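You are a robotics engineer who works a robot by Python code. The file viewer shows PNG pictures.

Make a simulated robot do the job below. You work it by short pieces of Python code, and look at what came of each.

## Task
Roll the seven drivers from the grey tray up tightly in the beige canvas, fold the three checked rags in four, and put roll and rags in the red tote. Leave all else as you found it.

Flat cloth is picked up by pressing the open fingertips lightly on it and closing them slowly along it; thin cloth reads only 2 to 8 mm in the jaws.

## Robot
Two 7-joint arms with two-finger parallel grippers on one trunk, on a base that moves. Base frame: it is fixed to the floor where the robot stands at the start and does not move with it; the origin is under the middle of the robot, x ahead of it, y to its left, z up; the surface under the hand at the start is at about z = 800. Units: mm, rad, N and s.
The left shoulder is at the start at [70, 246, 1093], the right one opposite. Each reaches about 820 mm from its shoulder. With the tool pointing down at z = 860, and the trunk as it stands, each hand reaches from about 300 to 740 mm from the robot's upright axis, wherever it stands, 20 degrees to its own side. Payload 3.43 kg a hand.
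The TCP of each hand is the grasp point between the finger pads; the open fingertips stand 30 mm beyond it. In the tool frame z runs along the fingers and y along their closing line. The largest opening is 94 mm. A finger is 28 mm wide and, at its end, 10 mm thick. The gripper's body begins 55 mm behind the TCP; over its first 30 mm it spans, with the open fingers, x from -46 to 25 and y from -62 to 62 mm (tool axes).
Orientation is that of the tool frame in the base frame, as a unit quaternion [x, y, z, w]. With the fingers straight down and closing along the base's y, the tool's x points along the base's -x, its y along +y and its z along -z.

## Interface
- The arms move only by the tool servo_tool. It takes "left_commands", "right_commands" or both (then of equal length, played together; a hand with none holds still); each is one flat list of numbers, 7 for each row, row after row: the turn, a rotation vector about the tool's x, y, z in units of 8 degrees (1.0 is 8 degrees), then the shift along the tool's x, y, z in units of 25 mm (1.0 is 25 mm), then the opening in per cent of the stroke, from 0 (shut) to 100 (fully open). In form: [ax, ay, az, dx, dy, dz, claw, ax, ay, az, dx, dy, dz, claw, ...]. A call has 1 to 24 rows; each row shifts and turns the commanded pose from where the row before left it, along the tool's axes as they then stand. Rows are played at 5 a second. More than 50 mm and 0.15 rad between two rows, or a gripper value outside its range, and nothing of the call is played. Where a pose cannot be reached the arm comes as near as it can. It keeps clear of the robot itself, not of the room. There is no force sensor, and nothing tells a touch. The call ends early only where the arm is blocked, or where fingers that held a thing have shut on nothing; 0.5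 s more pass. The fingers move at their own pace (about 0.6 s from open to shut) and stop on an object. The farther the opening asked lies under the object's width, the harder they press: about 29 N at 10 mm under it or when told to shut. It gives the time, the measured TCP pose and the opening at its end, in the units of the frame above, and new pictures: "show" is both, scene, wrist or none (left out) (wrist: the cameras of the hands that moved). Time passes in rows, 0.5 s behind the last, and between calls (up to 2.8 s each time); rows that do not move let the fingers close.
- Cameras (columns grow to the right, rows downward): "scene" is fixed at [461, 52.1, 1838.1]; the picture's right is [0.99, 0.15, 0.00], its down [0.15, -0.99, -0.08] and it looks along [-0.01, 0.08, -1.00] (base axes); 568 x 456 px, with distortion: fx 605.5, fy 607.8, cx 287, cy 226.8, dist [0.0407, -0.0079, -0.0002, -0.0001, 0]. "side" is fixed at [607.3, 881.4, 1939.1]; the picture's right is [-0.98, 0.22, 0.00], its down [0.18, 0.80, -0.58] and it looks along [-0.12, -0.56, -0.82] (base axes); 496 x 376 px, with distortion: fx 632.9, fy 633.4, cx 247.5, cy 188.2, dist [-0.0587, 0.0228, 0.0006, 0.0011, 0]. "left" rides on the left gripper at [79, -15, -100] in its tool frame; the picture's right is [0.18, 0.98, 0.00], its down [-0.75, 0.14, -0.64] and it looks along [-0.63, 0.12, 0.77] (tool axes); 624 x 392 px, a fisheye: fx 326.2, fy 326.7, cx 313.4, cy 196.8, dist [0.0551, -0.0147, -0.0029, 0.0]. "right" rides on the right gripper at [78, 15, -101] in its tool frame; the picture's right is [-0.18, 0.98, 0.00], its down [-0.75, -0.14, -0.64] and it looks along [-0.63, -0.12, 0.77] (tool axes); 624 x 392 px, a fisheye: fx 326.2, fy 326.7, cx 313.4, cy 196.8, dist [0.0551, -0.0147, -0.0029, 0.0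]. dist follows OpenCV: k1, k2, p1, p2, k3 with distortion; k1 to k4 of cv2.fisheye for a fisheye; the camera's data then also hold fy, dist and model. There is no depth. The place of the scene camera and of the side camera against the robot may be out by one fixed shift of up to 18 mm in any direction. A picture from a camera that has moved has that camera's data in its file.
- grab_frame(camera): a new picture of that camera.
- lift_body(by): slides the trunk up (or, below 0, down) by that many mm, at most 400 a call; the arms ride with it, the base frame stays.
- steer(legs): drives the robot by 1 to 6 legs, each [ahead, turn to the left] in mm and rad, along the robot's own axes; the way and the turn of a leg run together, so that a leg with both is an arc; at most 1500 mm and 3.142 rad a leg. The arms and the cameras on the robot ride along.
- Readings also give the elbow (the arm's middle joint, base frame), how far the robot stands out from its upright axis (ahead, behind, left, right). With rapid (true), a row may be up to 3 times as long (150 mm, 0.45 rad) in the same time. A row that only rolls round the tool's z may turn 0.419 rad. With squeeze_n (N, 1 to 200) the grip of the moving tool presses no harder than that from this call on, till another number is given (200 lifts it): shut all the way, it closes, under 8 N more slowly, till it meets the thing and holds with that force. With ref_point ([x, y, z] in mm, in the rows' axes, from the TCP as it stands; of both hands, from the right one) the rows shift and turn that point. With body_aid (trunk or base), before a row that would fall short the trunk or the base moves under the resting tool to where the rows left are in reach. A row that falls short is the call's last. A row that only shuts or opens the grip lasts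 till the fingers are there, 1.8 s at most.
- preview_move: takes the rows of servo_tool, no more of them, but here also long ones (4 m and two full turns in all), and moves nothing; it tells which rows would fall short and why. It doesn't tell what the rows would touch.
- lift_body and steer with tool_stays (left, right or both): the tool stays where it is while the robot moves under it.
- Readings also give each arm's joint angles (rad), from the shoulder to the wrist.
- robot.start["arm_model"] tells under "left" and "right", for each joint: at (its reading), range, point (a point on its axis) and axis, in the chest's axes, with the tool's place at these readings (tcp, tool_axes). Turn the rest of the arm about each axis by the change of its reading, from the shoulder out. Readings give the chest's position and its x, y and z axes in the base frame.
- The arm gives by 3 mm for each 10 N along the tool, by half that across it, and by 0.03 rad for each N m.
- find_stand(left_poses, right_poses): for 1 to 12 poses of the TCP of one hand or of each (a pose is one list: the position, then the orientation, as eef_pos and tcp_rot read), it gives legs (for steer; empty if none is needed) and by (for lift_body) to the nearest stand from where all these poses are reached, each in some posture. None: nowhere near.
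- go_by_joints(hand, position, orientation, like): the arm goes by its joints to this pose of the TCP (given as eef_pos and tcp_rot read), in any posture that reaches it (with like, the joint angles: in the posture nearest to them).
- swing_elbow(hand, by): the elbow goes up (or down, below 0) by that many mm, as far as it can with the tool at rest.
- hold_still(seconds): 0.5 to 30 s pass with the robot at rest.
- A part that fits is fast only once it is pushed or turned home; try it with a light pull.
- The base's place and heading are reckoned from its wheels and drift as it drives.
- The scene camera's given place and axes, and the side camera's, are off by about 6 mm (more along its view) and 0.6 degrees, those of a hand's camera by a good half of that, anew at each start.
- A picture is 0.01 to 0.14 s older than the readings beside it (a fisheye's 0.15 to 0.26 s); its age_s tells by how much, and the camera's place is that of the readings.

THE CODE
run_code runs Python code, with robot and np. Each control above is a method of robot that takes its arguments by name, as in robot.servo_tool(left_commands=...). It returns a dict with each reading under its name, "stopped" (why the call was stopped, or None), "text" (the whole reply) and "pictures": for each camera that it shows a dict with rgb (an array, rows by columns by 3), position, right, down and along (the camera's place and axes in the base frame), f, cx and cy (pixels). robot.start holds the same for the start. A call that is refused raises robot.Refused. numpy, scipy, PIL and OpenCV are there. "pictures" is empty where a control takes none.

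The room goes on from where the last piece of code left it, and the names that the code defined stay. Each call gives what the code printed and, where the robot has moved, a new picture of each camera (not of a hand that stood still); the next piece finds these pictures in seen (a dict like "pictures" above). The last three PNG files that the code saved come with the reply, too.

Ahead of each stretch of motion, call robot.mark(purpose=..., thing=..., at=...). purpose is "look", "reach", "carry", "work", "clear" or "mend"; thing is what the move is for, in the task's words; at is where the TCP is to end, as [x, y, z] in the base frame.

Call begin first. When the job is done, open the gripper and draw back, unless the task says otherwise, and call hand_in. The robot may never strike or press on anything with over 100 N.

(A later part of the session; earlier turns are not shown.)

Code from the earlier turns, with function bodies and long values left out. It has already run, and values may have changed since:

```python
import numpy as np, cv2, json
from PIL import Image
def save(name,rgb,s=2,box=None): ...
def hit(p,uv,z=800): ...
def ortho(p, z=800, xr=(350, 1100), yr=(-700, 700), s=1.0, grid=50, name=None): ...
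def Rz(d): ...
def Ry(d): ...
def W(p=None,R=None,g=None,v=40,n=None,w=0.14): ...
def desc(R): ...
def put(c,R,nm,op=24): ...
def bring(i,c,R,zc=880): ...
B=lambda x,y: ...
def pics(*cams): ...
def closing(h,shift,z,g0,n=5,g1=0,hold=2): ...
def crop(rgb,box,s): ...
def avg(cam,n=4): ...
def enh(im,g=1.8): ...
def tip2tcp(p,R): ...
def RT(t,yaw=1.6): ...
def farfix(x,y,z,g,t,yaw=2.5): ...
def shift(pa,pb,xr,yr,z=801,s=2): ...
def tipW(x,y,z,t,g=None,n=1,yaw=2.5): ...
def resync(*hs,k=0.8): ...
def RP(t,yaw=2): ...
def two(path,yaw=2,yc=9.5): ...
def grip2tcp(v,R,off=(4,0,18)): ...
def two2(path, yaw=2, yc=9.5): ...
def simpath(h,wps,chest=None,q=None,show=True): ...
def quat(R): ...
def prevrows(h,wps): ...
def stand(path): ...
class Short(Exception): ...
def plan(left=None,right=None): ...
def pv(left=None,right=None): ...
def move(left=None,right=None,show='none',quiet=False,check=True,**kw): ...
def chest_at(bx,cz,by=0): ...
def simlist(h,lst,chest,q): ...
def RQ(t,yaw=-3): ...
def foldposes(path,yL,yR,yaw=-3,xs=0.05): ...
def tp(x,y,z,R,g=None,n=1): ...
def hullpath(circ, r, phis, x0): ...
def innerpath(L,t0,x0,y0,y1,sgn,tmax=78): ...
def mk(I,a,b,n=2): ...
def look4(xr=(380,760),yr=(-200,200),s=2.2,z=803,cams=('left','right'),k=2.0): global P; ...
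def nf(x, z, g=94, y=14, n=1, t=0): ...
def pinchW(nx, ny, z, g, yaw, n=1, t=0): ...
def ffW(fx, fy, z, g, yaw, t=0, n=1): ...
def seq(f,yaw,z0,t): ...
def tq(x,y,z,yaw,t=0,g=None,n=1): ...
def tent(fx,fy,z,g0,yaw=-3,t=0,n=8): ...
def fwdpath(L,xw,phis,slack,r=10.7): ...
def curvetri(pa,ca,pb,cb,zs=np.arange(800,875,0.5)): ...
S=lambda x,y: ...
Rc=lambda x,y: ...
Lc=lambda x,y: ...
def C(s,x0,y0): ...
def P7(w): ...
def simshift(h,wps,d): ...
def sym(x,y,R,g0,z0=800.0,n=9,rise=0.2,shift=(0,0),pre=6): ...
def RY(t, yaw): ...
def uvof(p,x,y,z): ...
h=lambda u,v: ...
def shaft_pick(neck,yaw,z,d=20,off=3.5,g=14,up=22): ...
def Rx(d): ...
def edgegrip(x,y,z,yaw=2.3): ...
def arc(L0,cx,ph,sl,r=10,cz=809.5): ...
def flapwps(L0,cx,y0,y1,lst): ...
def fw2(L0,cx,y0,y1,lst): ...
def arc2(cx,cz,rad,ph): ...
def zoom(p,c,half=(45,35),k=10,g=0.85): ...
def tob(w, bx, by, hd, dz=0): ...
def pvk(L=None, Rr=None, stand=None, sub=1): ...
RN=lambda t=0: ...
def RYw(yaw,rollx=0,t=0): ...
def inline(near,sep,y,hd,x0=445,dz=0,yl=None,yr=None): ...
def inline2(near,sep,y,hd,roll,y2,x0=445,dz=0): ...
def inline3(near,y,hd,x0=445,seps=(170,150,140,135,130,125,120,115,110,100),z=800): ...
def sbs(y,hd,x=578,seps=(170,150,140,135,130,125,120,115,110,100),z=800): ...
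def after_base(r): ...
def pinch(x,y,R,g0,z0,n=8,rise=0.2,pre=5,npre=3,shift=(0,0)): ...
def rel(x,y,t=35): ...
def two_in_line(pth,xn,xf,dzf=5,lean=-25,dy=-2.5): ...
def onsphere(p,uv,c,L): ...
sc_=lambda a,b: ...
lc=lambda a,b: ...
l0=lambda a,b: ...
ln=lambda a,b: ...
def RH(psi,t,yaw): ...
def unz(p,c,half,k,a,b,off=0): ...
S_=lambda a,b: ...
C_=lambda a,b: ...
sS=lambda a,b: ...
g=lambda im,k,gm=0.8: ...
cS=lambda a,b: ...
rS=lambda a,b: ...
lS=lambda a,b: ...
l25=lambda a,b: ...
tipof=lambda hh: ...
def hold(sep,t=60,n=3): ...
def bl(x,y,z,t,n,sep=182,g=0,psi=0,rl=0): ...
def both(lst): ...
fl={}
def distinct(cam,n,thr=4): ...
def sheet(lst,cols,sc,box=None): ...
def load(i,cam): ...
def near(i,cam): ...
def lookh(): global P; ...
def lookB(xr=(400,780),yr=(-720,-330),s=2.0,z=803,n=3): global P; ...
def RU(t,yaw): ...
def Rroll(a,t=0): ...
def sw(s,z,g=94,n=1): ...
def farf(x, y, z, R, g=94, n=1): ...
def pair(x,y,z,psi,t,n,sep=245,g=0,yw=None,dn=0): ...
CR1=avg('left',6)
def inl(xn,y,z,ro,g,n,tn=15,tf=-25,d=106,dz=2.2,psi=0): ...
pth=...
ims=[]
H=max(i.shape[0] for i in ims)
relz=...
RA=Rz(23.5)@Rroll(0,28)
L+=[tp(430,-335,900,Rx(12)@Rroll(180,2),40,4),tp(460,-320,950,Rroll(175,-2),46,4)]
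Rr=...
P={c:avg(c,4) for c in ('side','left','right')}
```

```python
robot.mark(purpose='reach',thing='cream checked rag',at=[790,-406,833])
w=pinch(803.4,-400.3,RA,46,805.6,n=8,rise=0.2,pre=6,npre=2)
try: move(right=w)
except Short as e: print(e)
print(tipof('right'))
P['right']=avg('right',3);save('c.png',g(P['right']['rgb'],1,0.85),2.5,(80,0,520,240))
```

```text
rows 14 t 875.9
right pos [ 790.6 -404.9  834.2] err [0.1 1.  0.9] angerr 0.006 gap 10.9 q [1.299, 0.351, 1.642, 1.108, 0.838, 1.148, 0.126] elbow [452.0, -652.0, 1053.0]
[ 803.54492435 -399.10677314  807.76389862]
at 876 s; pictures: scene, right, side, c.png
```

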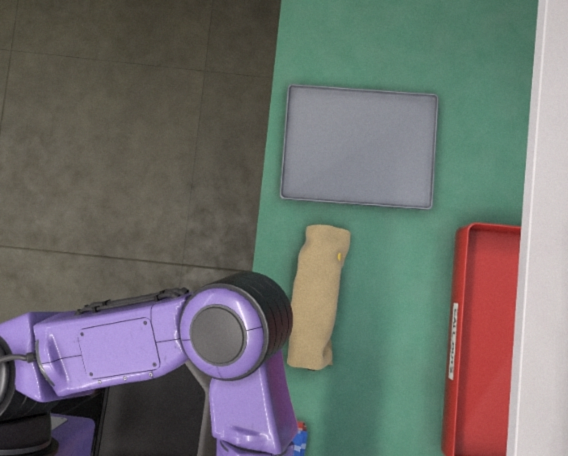

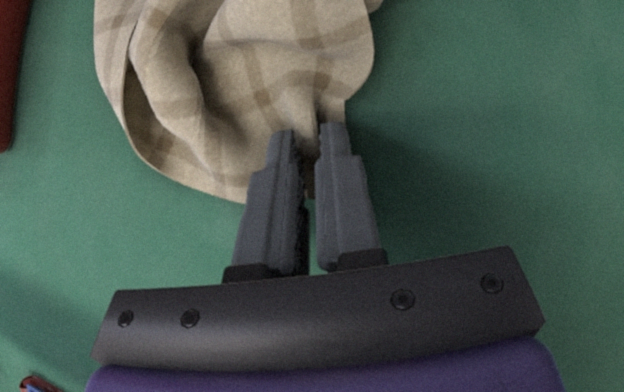

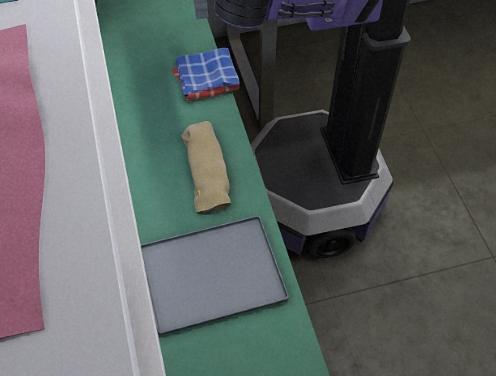

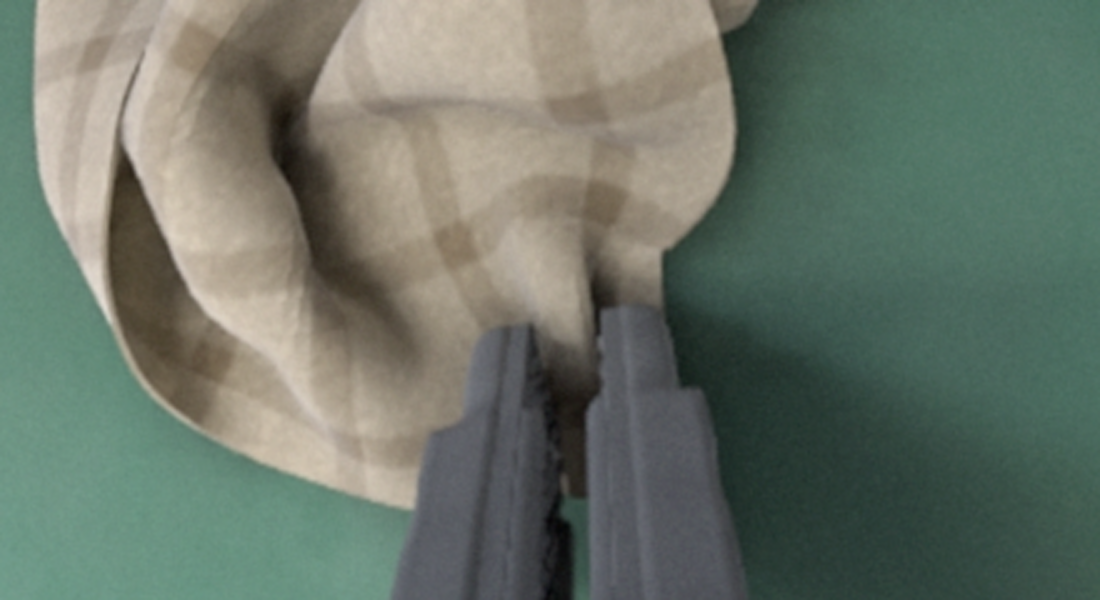

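```python
robot.mark(purpose='carry',thing='cream checked rag',at=[590,-545,1150])
Rr=[tp(802,-401,814,RA,0,2),tp(790,-410,860,RA,0,3),tp(745,-440,960,Rz(26)@Rroll(0,32),0,4),tp(675,-490,1060,Rz(30)@Rroll(0,36),0,5),tp(610,-535,1125,Rz(33)@Rroll(0,38),0,5),W(n=2)]
L=[W(n=4),tp(470,-330,960,Rz(-20)@Rroll(180,18),46,8),tp(470,-335,965,Rz(-40)@Rroll(180,35),46,9)]
print(pv(L,Rr));q=simpath('right',Rr[:-1]);q=simpath('left',L[1:])
```

```text
every row is in reach
right [ 789. -407.  840.] err 0.1 0.000 [1.31 0.36 1.64 1.13 0.84 1.17 0.13] elbow [ 452. -655. 1056.] wrist [ 707. -442. 1008.]
right [ 777. -416.  886.] err 0.0 0.000 [1.39 0.45 1.64 1.27 0.84 1.26 0.14] elbow [ 450. -679. 1078.] wrist [ 695. -451. 1054.]
right [ 731. -447.  985.] err 0.0 0.000 [1.52 0.7  1.69 1.64 0.86 1.39 0.14] elbow [ 422. -745. 1117.] wrist [ 640. -491. 1147.]
right [ 660. -499. 1084.] err 0.0 0.000 [1.65 0.99 1.81 1.95 1.   1.51 0.04] elbow [ 363. -809. 1147.] wrist [ 563. -555. 1238.]
right [ 595. -545. 1149.] err 0.0 0.000 [ 1.75  1.22  1.92  2.11  1.17  1.62 -0.11] elbow [ 304. -845. 1158.] wrist [ 496. -609. 1298.]
left [ 461. -327.  989.] err 0.0 0.000 [ 2.    0.49  1.38  2.27 -1.13 -1.54  1.88] elbow [ 418.   23. 1233.] wrist [ 406. -307. 1169.]
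left [ 457. -324.  990.] err 0.0 0.000 [ 1.86  0.71  1.42  2.49 -1.6  -1.36  1.59] elbow [ 401.   78. 1190.] wrist [ 373. -254. 1145.]
at 876 s; pictures: scene, side
```

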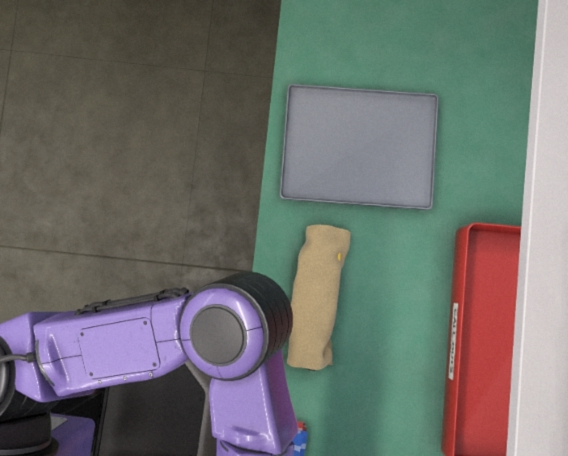

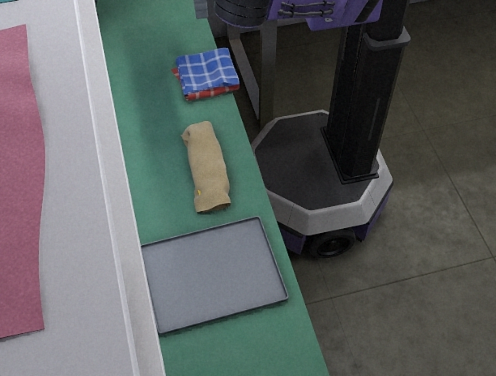

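```python
Rr=[tp(802,-401,814,RA,0,2),tp(790,-410,860,RA,0,3),tp(735,-445,955,Rz(26)@Rroll(0,32),0,4),tp(655,-497,1050,Rz(30)@Rroll(0,36),0,5),tp(600,-540,1125,Rz(33)@Rroll(0,38),0,5),W(n=2)]
L=[W(n=4),tp(475,-335,955,Rz(-20)@Rroll(180,18),46,8),tp(492,-345,950,Rz(-40)@Rroll(180,35),46,9)]
move(left=L,right=Rr)
P={c:avg(c,3) for c in ('side','left','right')}
save('a.png',g(P['left']['rgb'],1,0.85),2.6,(60,0,560,300))
save('b.png',P['side']['rgb'],7,(70,0,220,80))
```

```text
rows 21 t 880.7
left pos [ 478.1 -334.6  974.9] err [-0.7 -0.7  0.3] angerr 0.004 gap 46.1 q [1.822, 0.667, 1.384, 2.412, -1.66, -1.316, 1.555] elbow [410.0, 67.0, 1183.0]
right pos [ 584.9 -550.3 1147.8] err [ 0.4 -0.2 -0.8] angerr 0.001 gap 10.7 q [1.749, 1.262, 1.927, 2.143, 1.189, 1.62, -0.106] elbow [294.0, -850.0, 1157.0]
at 884 s; pictures: scene, right, left, side, a.png, b.png
```

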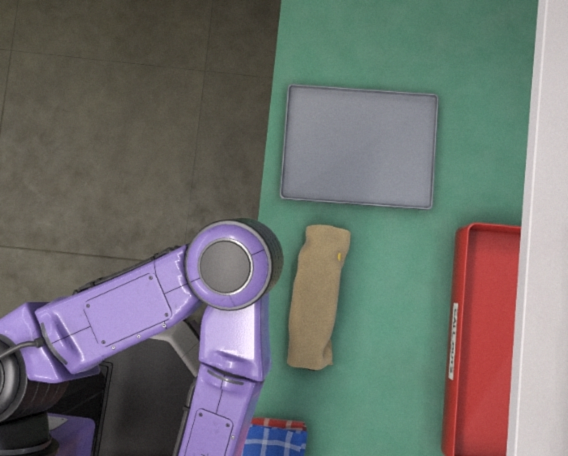

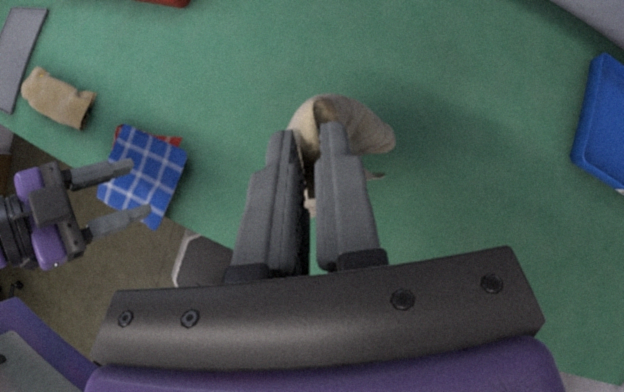

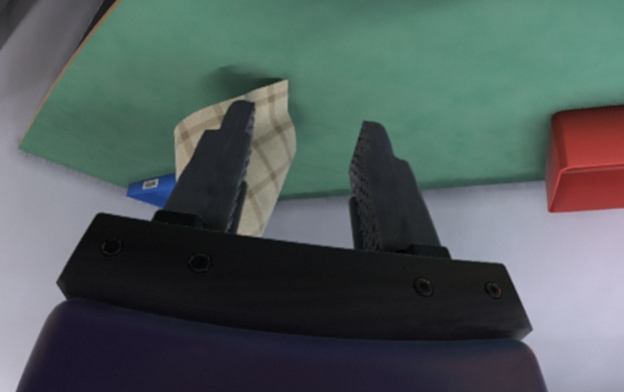

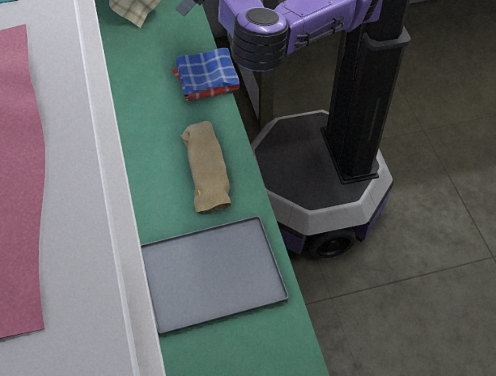

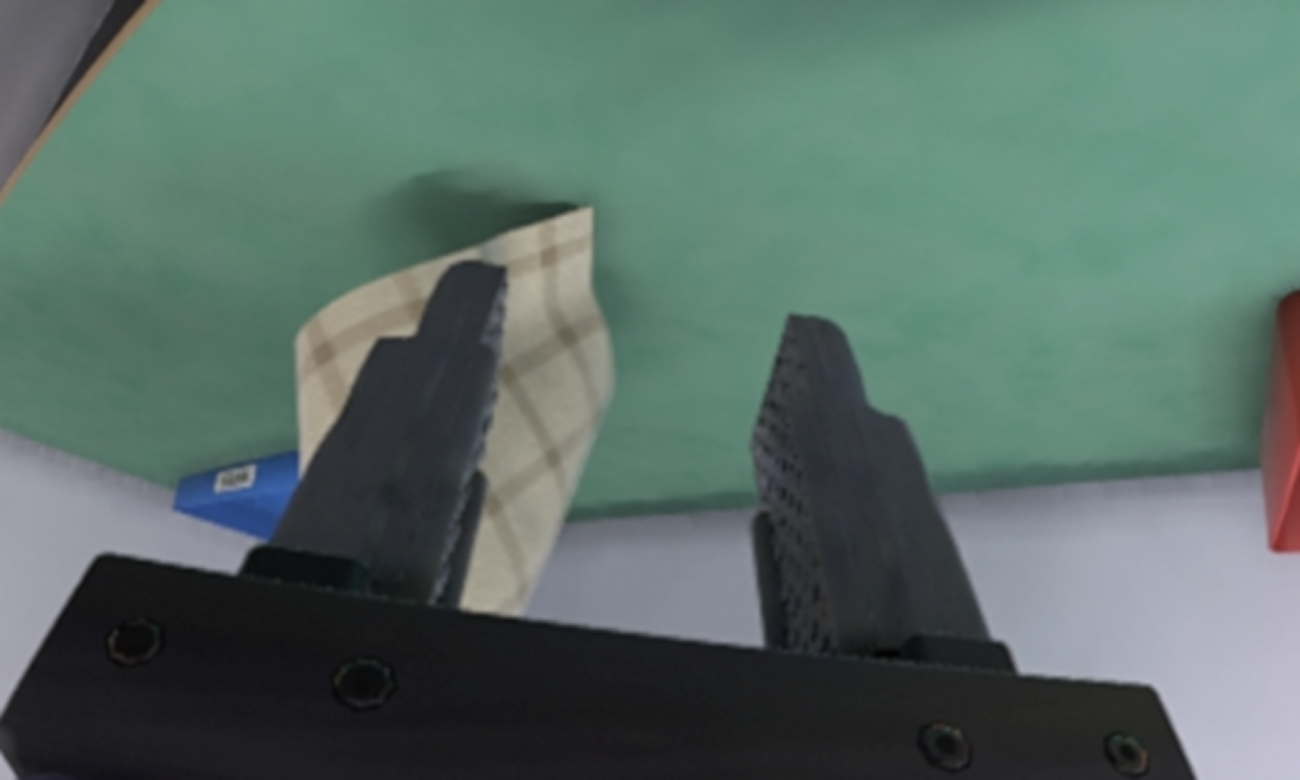

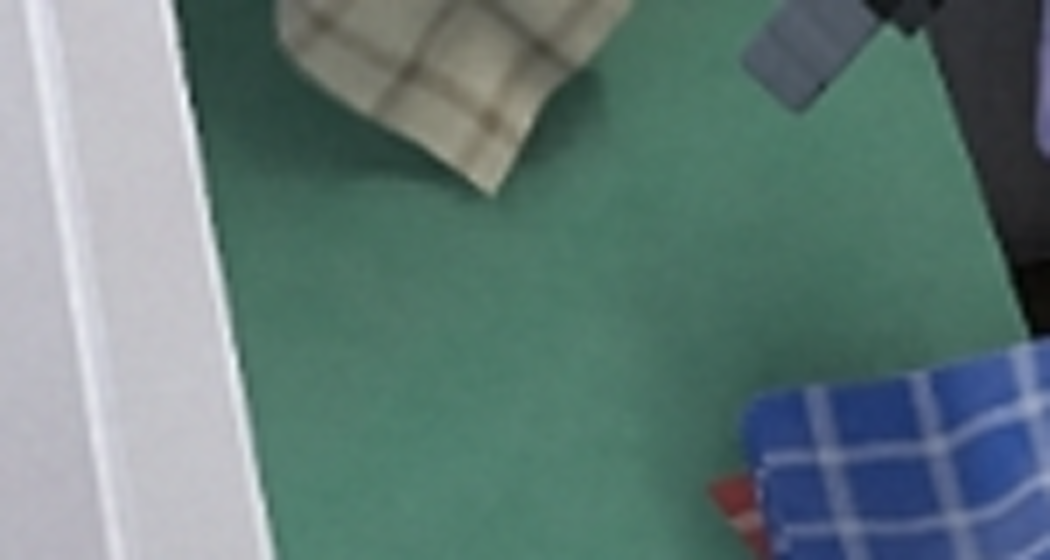

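```python
Rr=[tp(590,-545,1165,Rz(25)@Rroll(-8,32),0,3),tp(500,-545,1172,Rz(10)@Rroll(-42,12),0,8),tp(400,-540,1165,Rroll(-62,-10),0,8),tp(358,-540,1135,Rroll(-62,-18),0,4),tp(355,-540,1075,Rroll(-62,-20),0,4),W(n=2)]
R2=[tp(430,-540,1045,Rroll(-62,-12),0,4),tp(520,-540,980,Rroll(-62,-4),0,5),tp(620,-540,905,Rroll(-62,3),0,5),tp(700,-540,852,Rroll(-62,8),0,4),tp(750,-540,826,Rroll(-62,12),0,3)]
print(pv(None,Rr+R2));q=simpath('right',Rr[:-1]+R2)
```

```text
every row is in reach
right [ 576. -552. 1190.] err 0.0 0.000 [1.9  1.13 1.91 2.04 1.09 1.93 0.05] elbow [ 319. -834. 1184.] wrist [ 484. -594. 1352.]
right [ 494. -546. 1201.] err 0.1 0.001 [2.08 1.03 1.84 2.03 1.   2.51 0.7 ] elbow [ 330. -815. 1219.] wrist [ 455. -553. 1387.]
right [ 405. -540. 1195.] err 0.0 0.000 [2.13 1.02 1.81 2.09 1.17 2.81 1.18] elbow [ 327. -815. 1225.] wrist [ 438. -540. 1382.]
right [ 367. -540. 1164.] err 0.0 0.000 [1.92 1.07 1.96 2.22 1.29 2.79 1.33] elbow [ 331. -824. 1193.] wrist [ 426. -540. 1344.]
right [ 365. -540. 1103.] err 0.0 0.000 [1.65 1.12 2.06 2.35 1.27 2.65 1.45] elbow [ 329. -833. 1152.] wrist [ 430. -540. 1282.]
right [ 436. -540. 1074.] err 0.0 0.000 [1.64 1.09 1.94 2.24 1.06 2.55 1.35] elbow [ 340. -826. 1148.] wrist [ 476. -540. 1260.]
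right [ 522. -540. 1010.] err 0.0 0.000 [1.51 1.02 1.86 2.09 0.88 2.3  1.34] elbow [ 358. -815. 1124.] wrist [ 535. -540. 1199.]
right [ 618. -540.  935.] err 0.0 0.000 [1.37 0.89 1.81 1.82 0.75 2.02 1.33] elbow [ 385. -788. 1092.] wrist [ 608. -540. 1125.]
right [ 696. -540.  882.] err 0.0 0.000 [1.29 0.73 1.8  1.51 0.7  1.81 1.29] elbow [ 409. -753. 1068.] wrist [ 669. -540. 1070.]
right [ 744. -540.  855.] err 0.0 0.000 [1.25 0.61 1.81 1.3  0.67 1.67 1.26] elbow [ 424. -724. 1054.] wrist [ 704. -540. 1041.]
at 884 s; pictures: scene, side
```

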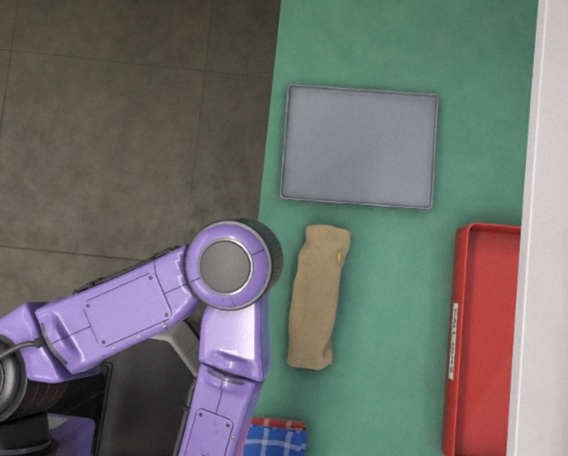

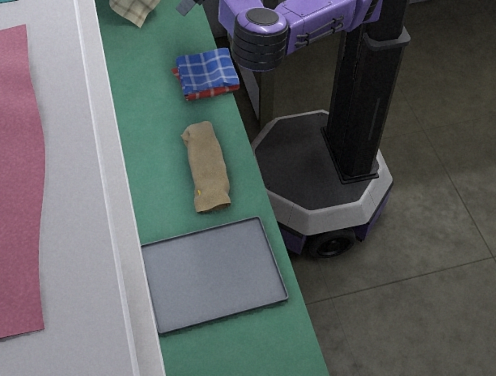

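```python
def RC(psi,t,f): return Ry(f)@Rz(psi)@Rroll(0,t)
Rr=[tp(590,-545,1165,RC(20,35,0),0,3),tp(505,-548,1172,RC(-25,27,7),0,7),tp(410,-548,1165,RC(-62,22,15),0,7),tp(362,-548,1135,RC(-62,20,19),0,4),tp(358,-548,1075,RC(-62,20,21),0,4),W(n=2)]
R2=[tp(430,-545,1045,RC(-62,20,15),0,4),tp(520,-542,980,RC(-62,18,7),0,5),tp(620,-540,905,RC(-62,15,0),0,5),tp(700,-540,852,RC(-62,12,-4),0,4),tp(750,-540,826,RC(-62,10,-8),0,3)]
print(pv(None,Rr+R2));q=simpath('right',Rr[:-1]+R2)
robot.mark(purpose='work',thing='cream checked rag',at=[364,-539,1103])
move(right=Rr)
P={c:avg(c,3) for c in ('side','left','right')}
save('b.png',P['side']['rgb'],7,(150,0,300,80))
```

```text
every row is in reach
right [ 574. -551. 1190.] err 0.0 0.000 [1.9  1.15 1.91 2.1  1.04 1.9  0.04] elbow [ 314. -836. 1183.] wrist [ 471. -588. 1345.]
right [ 496. -542. 1200.] err 0.0 0.000 [2.24 0.93 1.68 2.08 0.79 2.63 0.49] elbow [ 334. -798. 1250.] wrist [ 439. -506. 1378.]
right [ 412. -538. 1193.] err 0.0 0.000 [2.56 0.84 1.35 2.1  1.06 2.86 0.98] elbow [ 305. -780. 1302.] wrist [ 425. -475. 1372.]
right [ 367. -539. 1163.] err 0.0 0.000 [2.39 0.94 1.53 2.26 1.16 2.86 1.16] elbow [ 316. -799. 1268.] wrist [ 396. -481. 1342.]
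right [ 364. -539. 1103.] err 0.0 0.000 [2.   0.97 1.74 2.39 1.03 2.85 1.3 ] elbow [ 350. -806. 1209.] wrist [ 399. -481. 1281.]
right [ 433. -536. 1073.] err 0.0 0.000 [1.87 0.93 1.7  2.28 0.74 2.82 1.2 ] elbow [ 368. -798. 1189.] wrist [ 449. -478. 1254.]
right [ 519. -534. 1009.] err 0.0 0.000 [1.56 0.88 1.78 2.13 0.45 2.66 1.19] elbow [ 388. -787. 1131.] wrist [ 514. -482. 1192.]
right [ 616. -533.  934.] err 0.0 0.000 [1.32 0.77 1.84 1.85 0.33 2.33 1.23] elbow [ 403. -764. 1078.] wrist [ 593. -490. 1117.]
right [ 695. -534.  881.] err 0.0 0.000 [1.2  0.63 1.9  1.51 0.32 2.07 1.2 ] elbow [ 419. -729. 1046.] wrist [ 663. -500. 1065.]
right [ 743. -535.  855.] err 0.0 0.000 [1.16 0.52 1.95 1.28 0.32 1.89 1.18] elbow [ 428. -701. 1031.] wrist [ 702. -506. 1038.]
rows 27 t 890.4
right pos [ 363.9 -539.1 1103.2] err [ 0.3 -0.2  0.2] angerr 0.005 gap 10.2 q [2.398, 0.976, 1.361, 2.389, 1.405, 2.47, 1.466] elbow [313.0, -806.0, 1260.0]
at 893 s; pictures: scene, right, side, b.png
```

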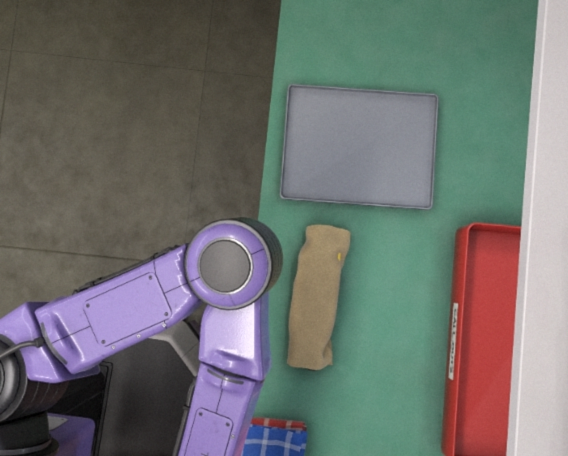

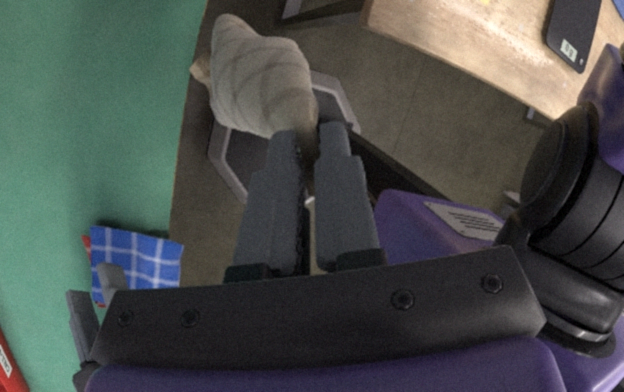

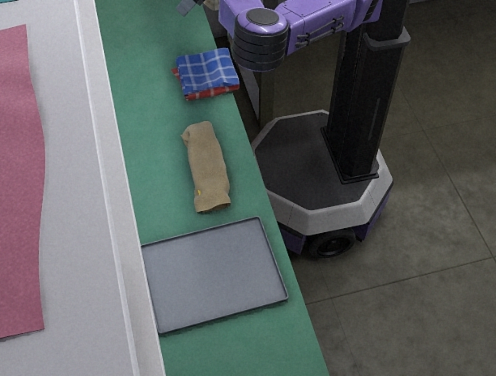

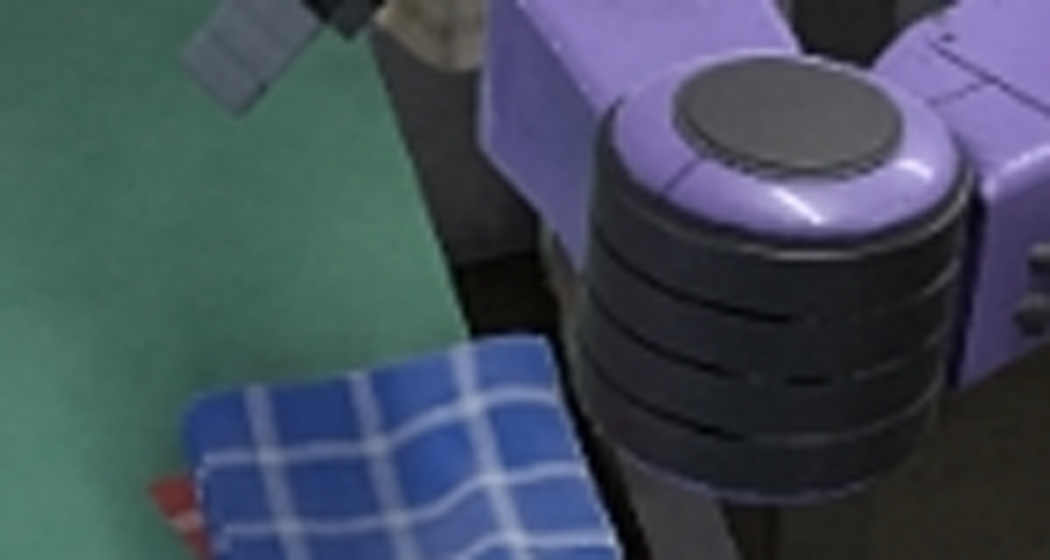

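```python
P['right']=avg('right',6);P['left']=avg('left',4)
save('a.png',g(P['right']['rgb'],1,0.8),6,(160,0,340,150));save('b.png',g(P['left']['rgb'],1,0.8),2)
for uv in[(191,70),(200,58),(212,90)]:print(np.round(hit(P['right'],np.array([uv],float),801)),np.round(hit(P['right'],np.array([uv],float),740)))
```

```text
[ 432. -544.  801.] [ 435. -538.  740.]
[ 425. -560.  801.] [ 427. -557.  740.]
[ 402. -526.  801.] [ 400. -518.  740.]
at 894 s; pictures: a.png, b.png
```

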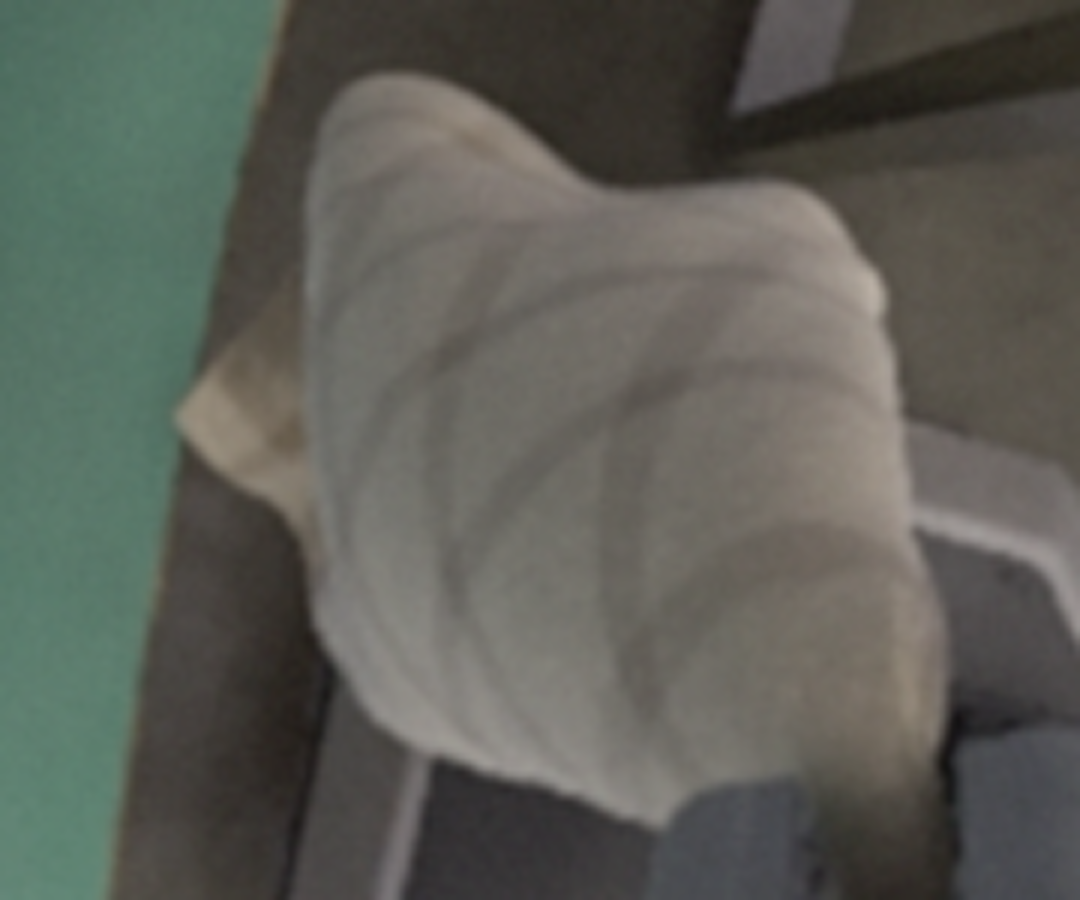

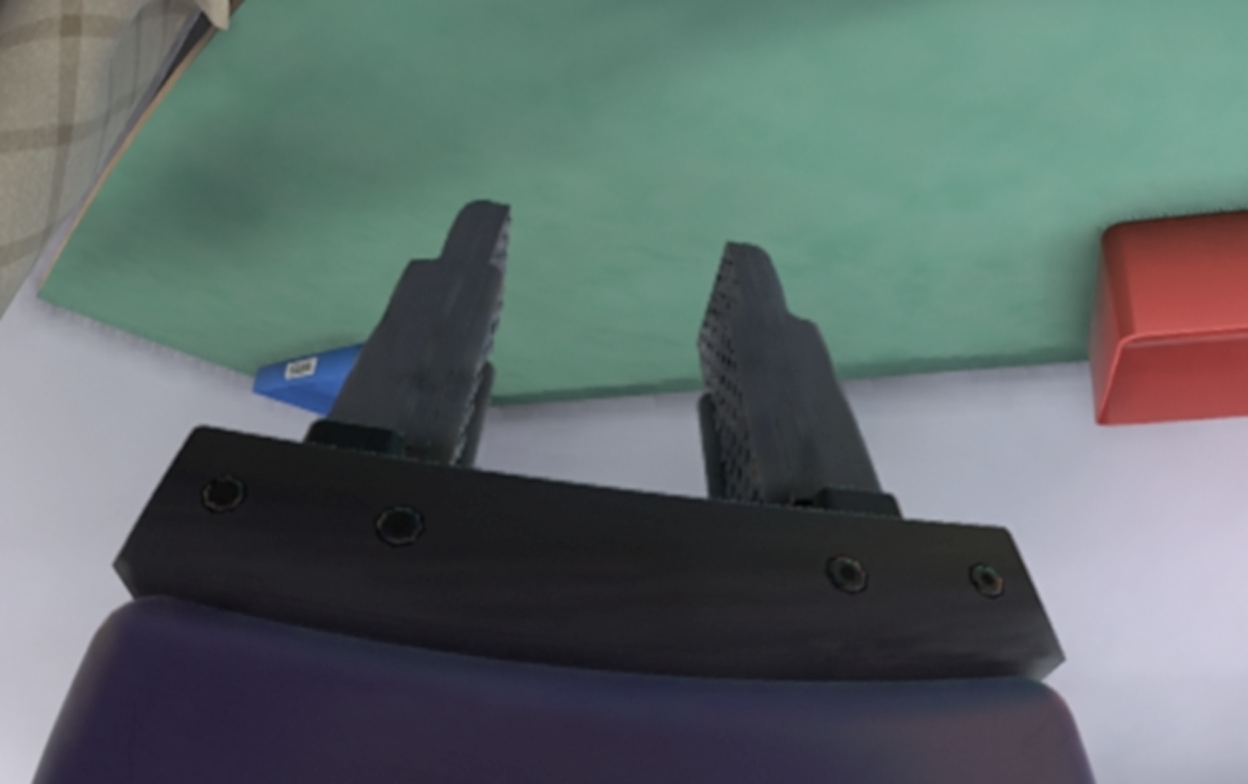

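```python
R2=[tp(342,-548,1055,RC(-62,20,28),0,3),tp(350,-548,1030,RC(-62,20,29),0,2),tp(430,-545,1005,RC(-62,20,18),0,5),tp(520,-542,960,RC(-62,18,7),0,5),tp(620,-540,895,RC(-62,15,0),0,5),tp(700,-540,850,RC(-62,12,-4),0,4),tp(755,-540,830,RC(-62,10,-8),0,3)]
robot.mark(purpose='work',thing='cream checked rag',at=[748,-535,859])
L=[W(n=12),tp(500,-360,945,Rz(-55)@Rroll(180,22),46,12)]
move(left=L,right=R2)
lookB((380,820),(-760,-320),1.8)
```

```text
rows 27 t 901.0
left pos [ 492.7 -351.   972.4] err [-0.9 -0.2 -0.4] angerr 0.006 gap 46.1 q [1.808, 0.564, 1.433, 2.178, -1.274, -1.34, 1.063] elbow [425.0, 41.0, 1184.0]
right pos [ 748.7 -534.1  858.7] err [ 0.2  1.3 -0.2] angerr 0.003 gap 10.2 q [1.634, 0.506, 1.215, 1.253, 1.033, 1.457, 1.482] elbow [448.0, -697.0, 1133.0]
at 901 s; pictures: scene, right, left, side, c.png
```

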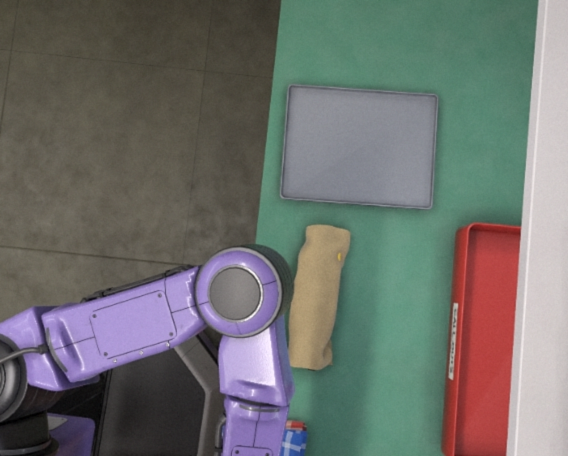

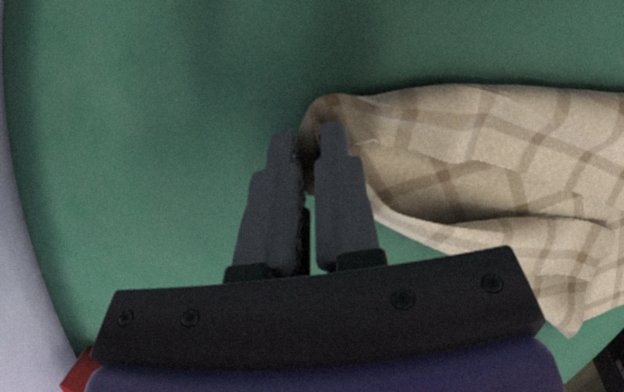

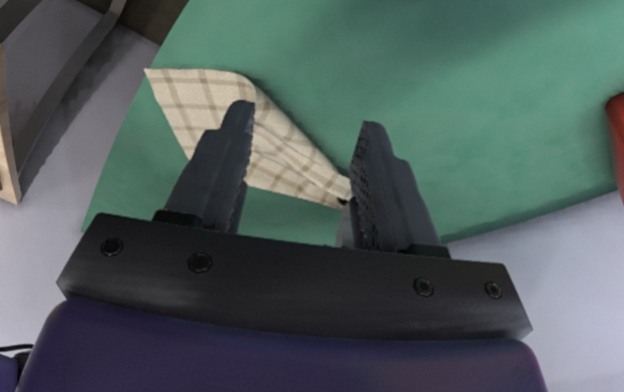

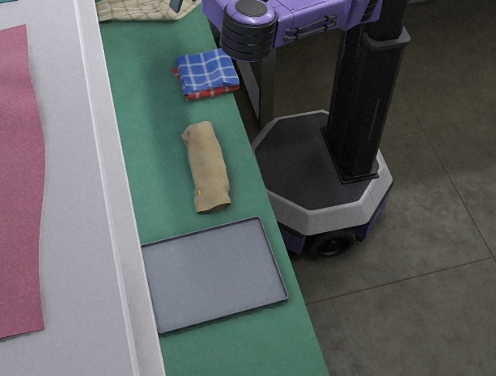

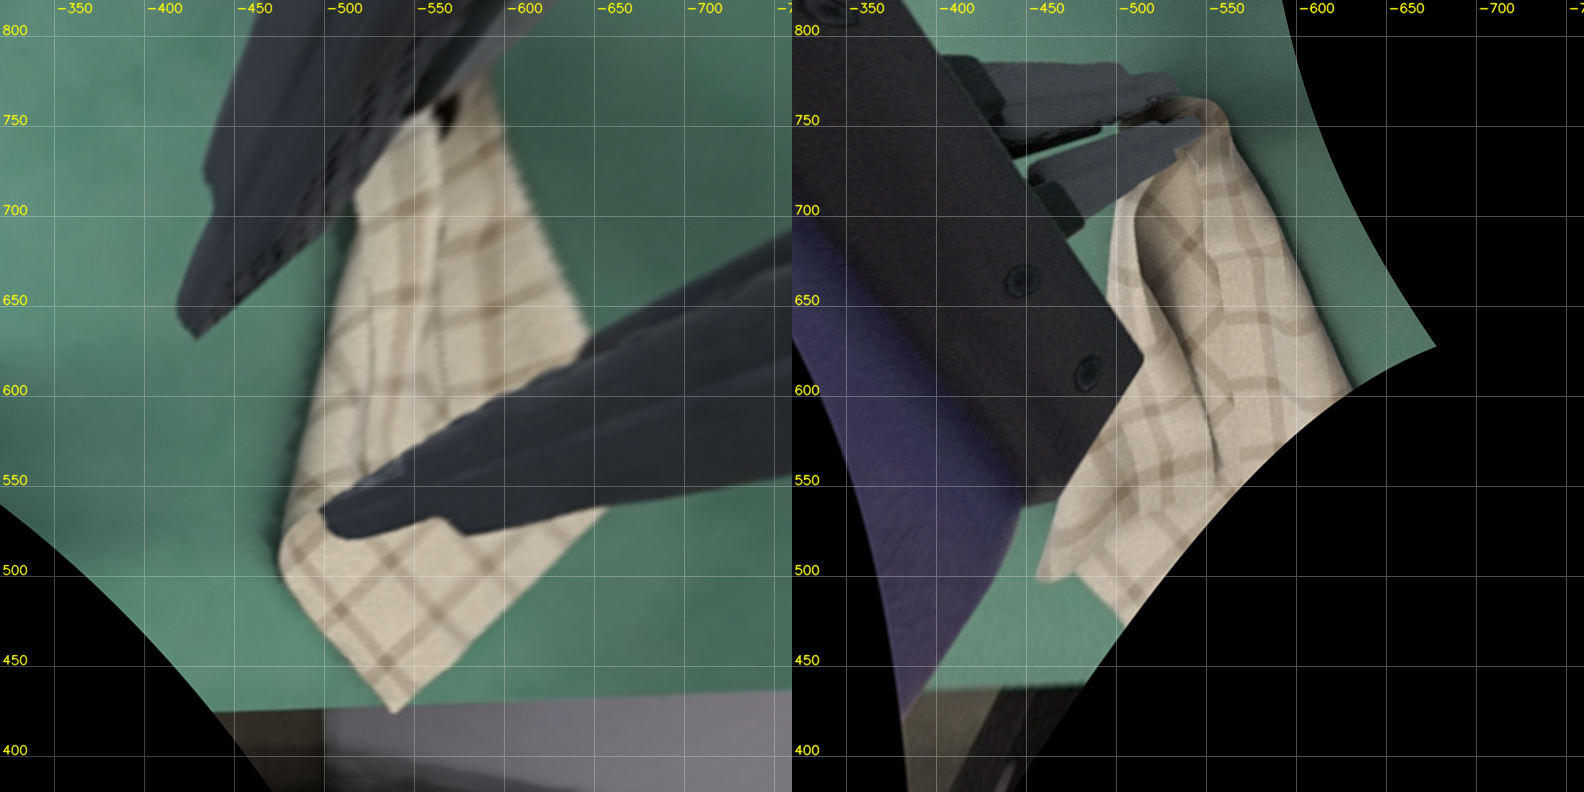

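```python
P={c:avg(c,8) for c in ('side','left','right')}
save('a.png',P['right']['rgb'],4.2,(290,60,624,350));save('b.png',P['left']['rgb'],5.5,(130,50,370,230));save('c.png',P['side']['rgb'],11,(90,0,215,35))
```

```text
at 901 s; pictures: a.png, b.png, c.png
```

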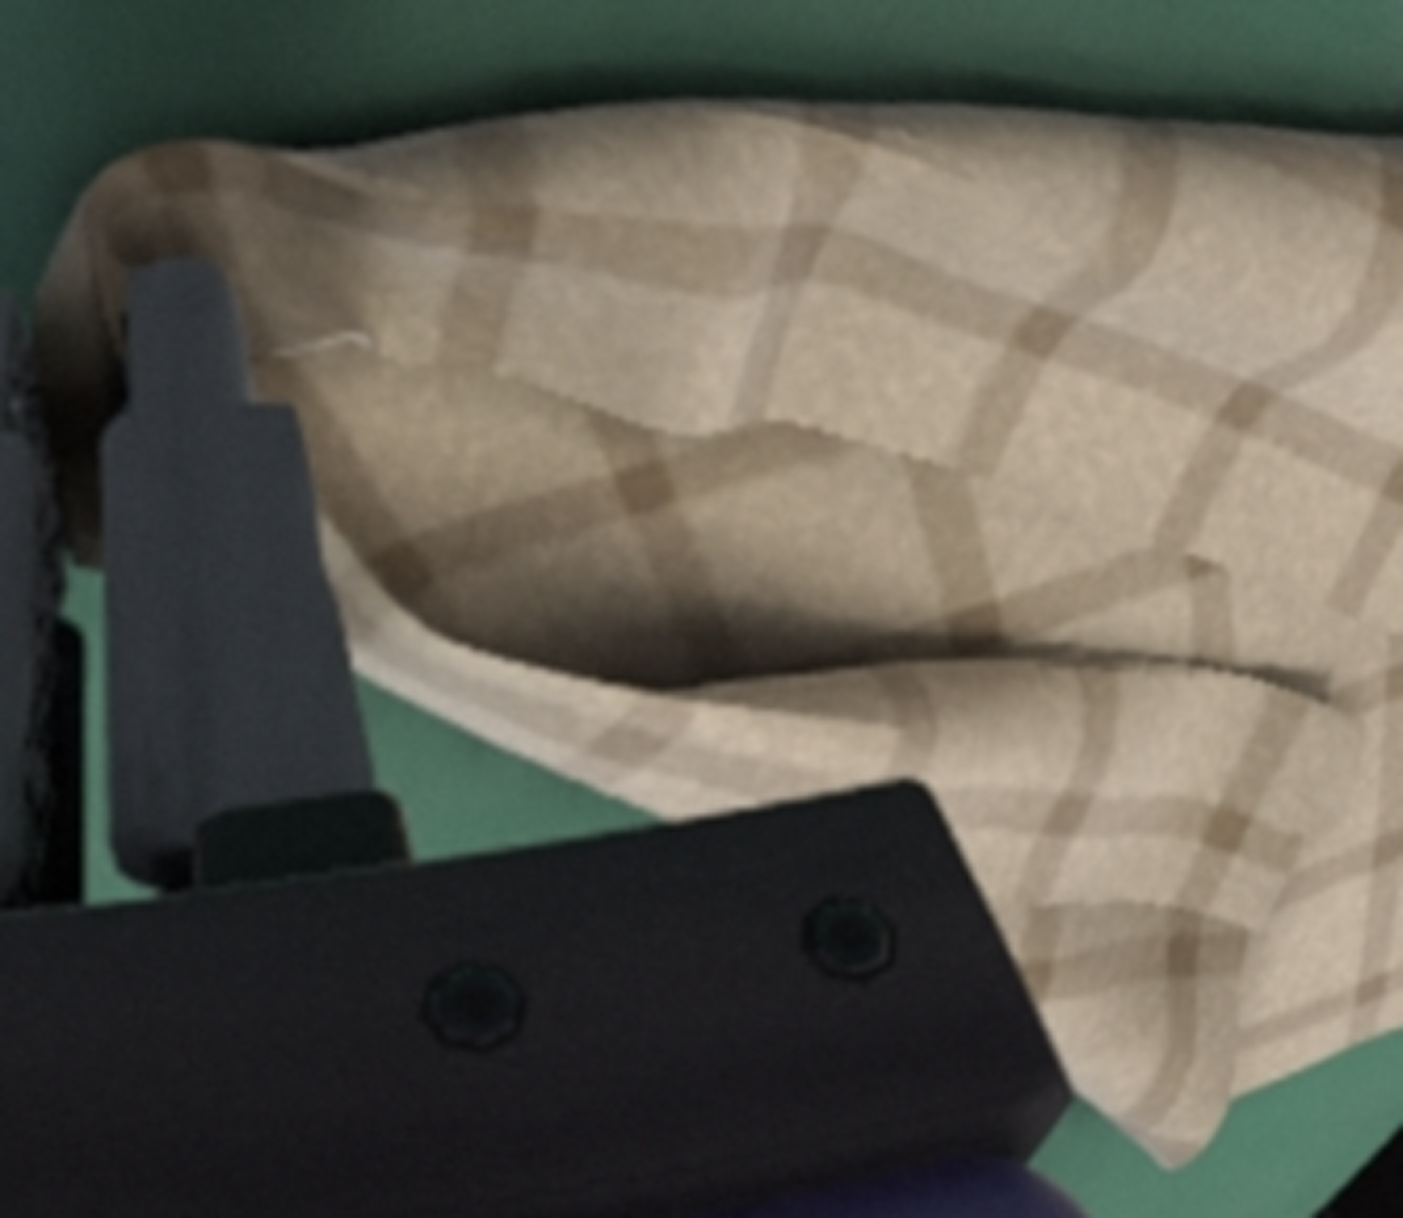

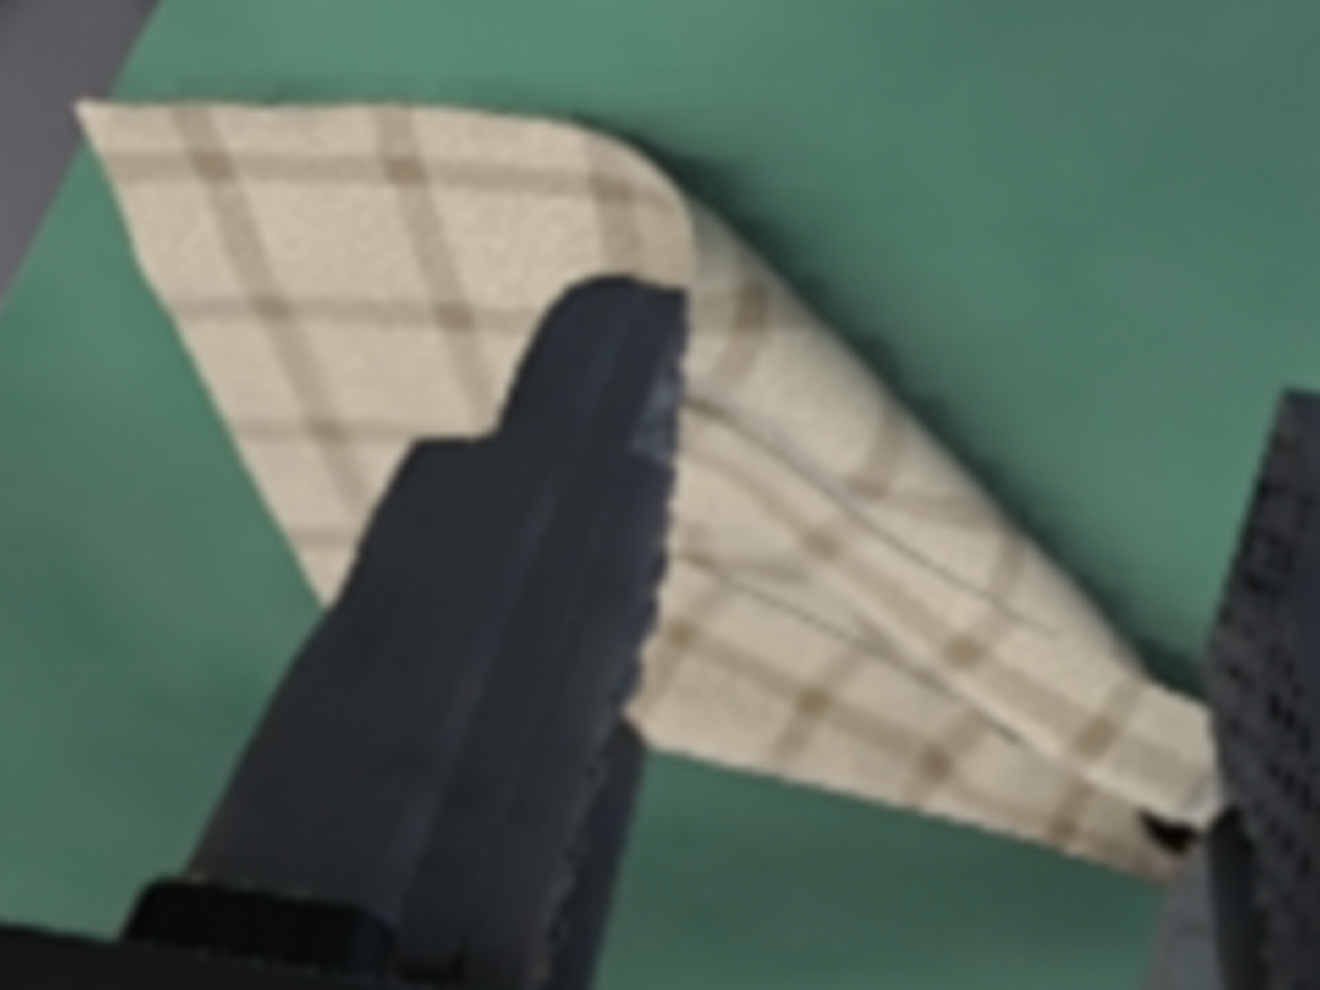

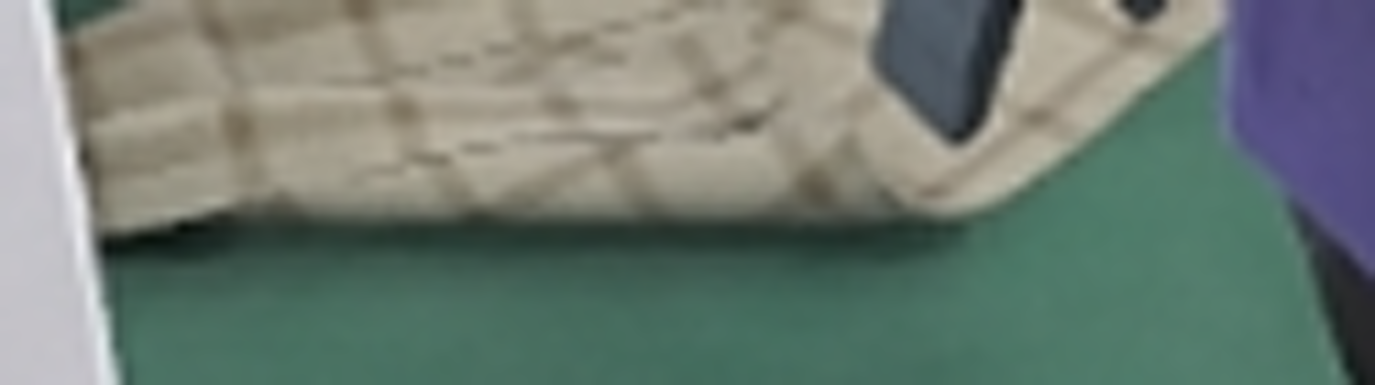

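```python
robot.mark(purpose='clear',thing='cream checked rag',at=[750,-535,900])
Ra=RC(-62,10,-8)
move(right=[tp(757,-540,816,Ra,0,2),tp(760,-540,815,Ra,30,2),tp(764,-538,822,Ra,46,2),tp(755,-540,870,Ra,46,3)],quiet=True)
robot.mark(purpose='reach',thing='cream checked rag',at=[545,-455,940])
Rr=[tp(680,-580,915,RC(-75,3,-4),46,5),tp(560,-625,925,RU(0,0),46,6)]
L=[tp(520,-400,930,Rz(-75)@Rroll(180,12),46,5),tp(545,-452,912,Rz(-90)@Rroll(180,6),46,6)]
move(left=L,right=Rr);resync('left','right',k=1)
lookB((400,800),(-720,-400),2.4,z=812,n=5)
```

```text
rows 11 t 906.1
left pos [ 544.5 -448.5  941.7] err [-0.5  0.4 -0.1] angerr 0.008 gap 46.1 q [1.686, 0.051, 1.464, 1.484, -0.932, -1.641, 0.328] elbow [462.0, -103.0, 1157.0]
right pos [ 560.  -624.4  954.9] err [ 0.   0.6 -0.1] angerr 0.005 gap 46.1 q [1.904, 1.215, 1.253, 2.021, 1.098, 1.834, 1.791] elbow [306.0, -844.0, 1160.0]
at 906 s; pictures: scene, right, left, side, c.png
```

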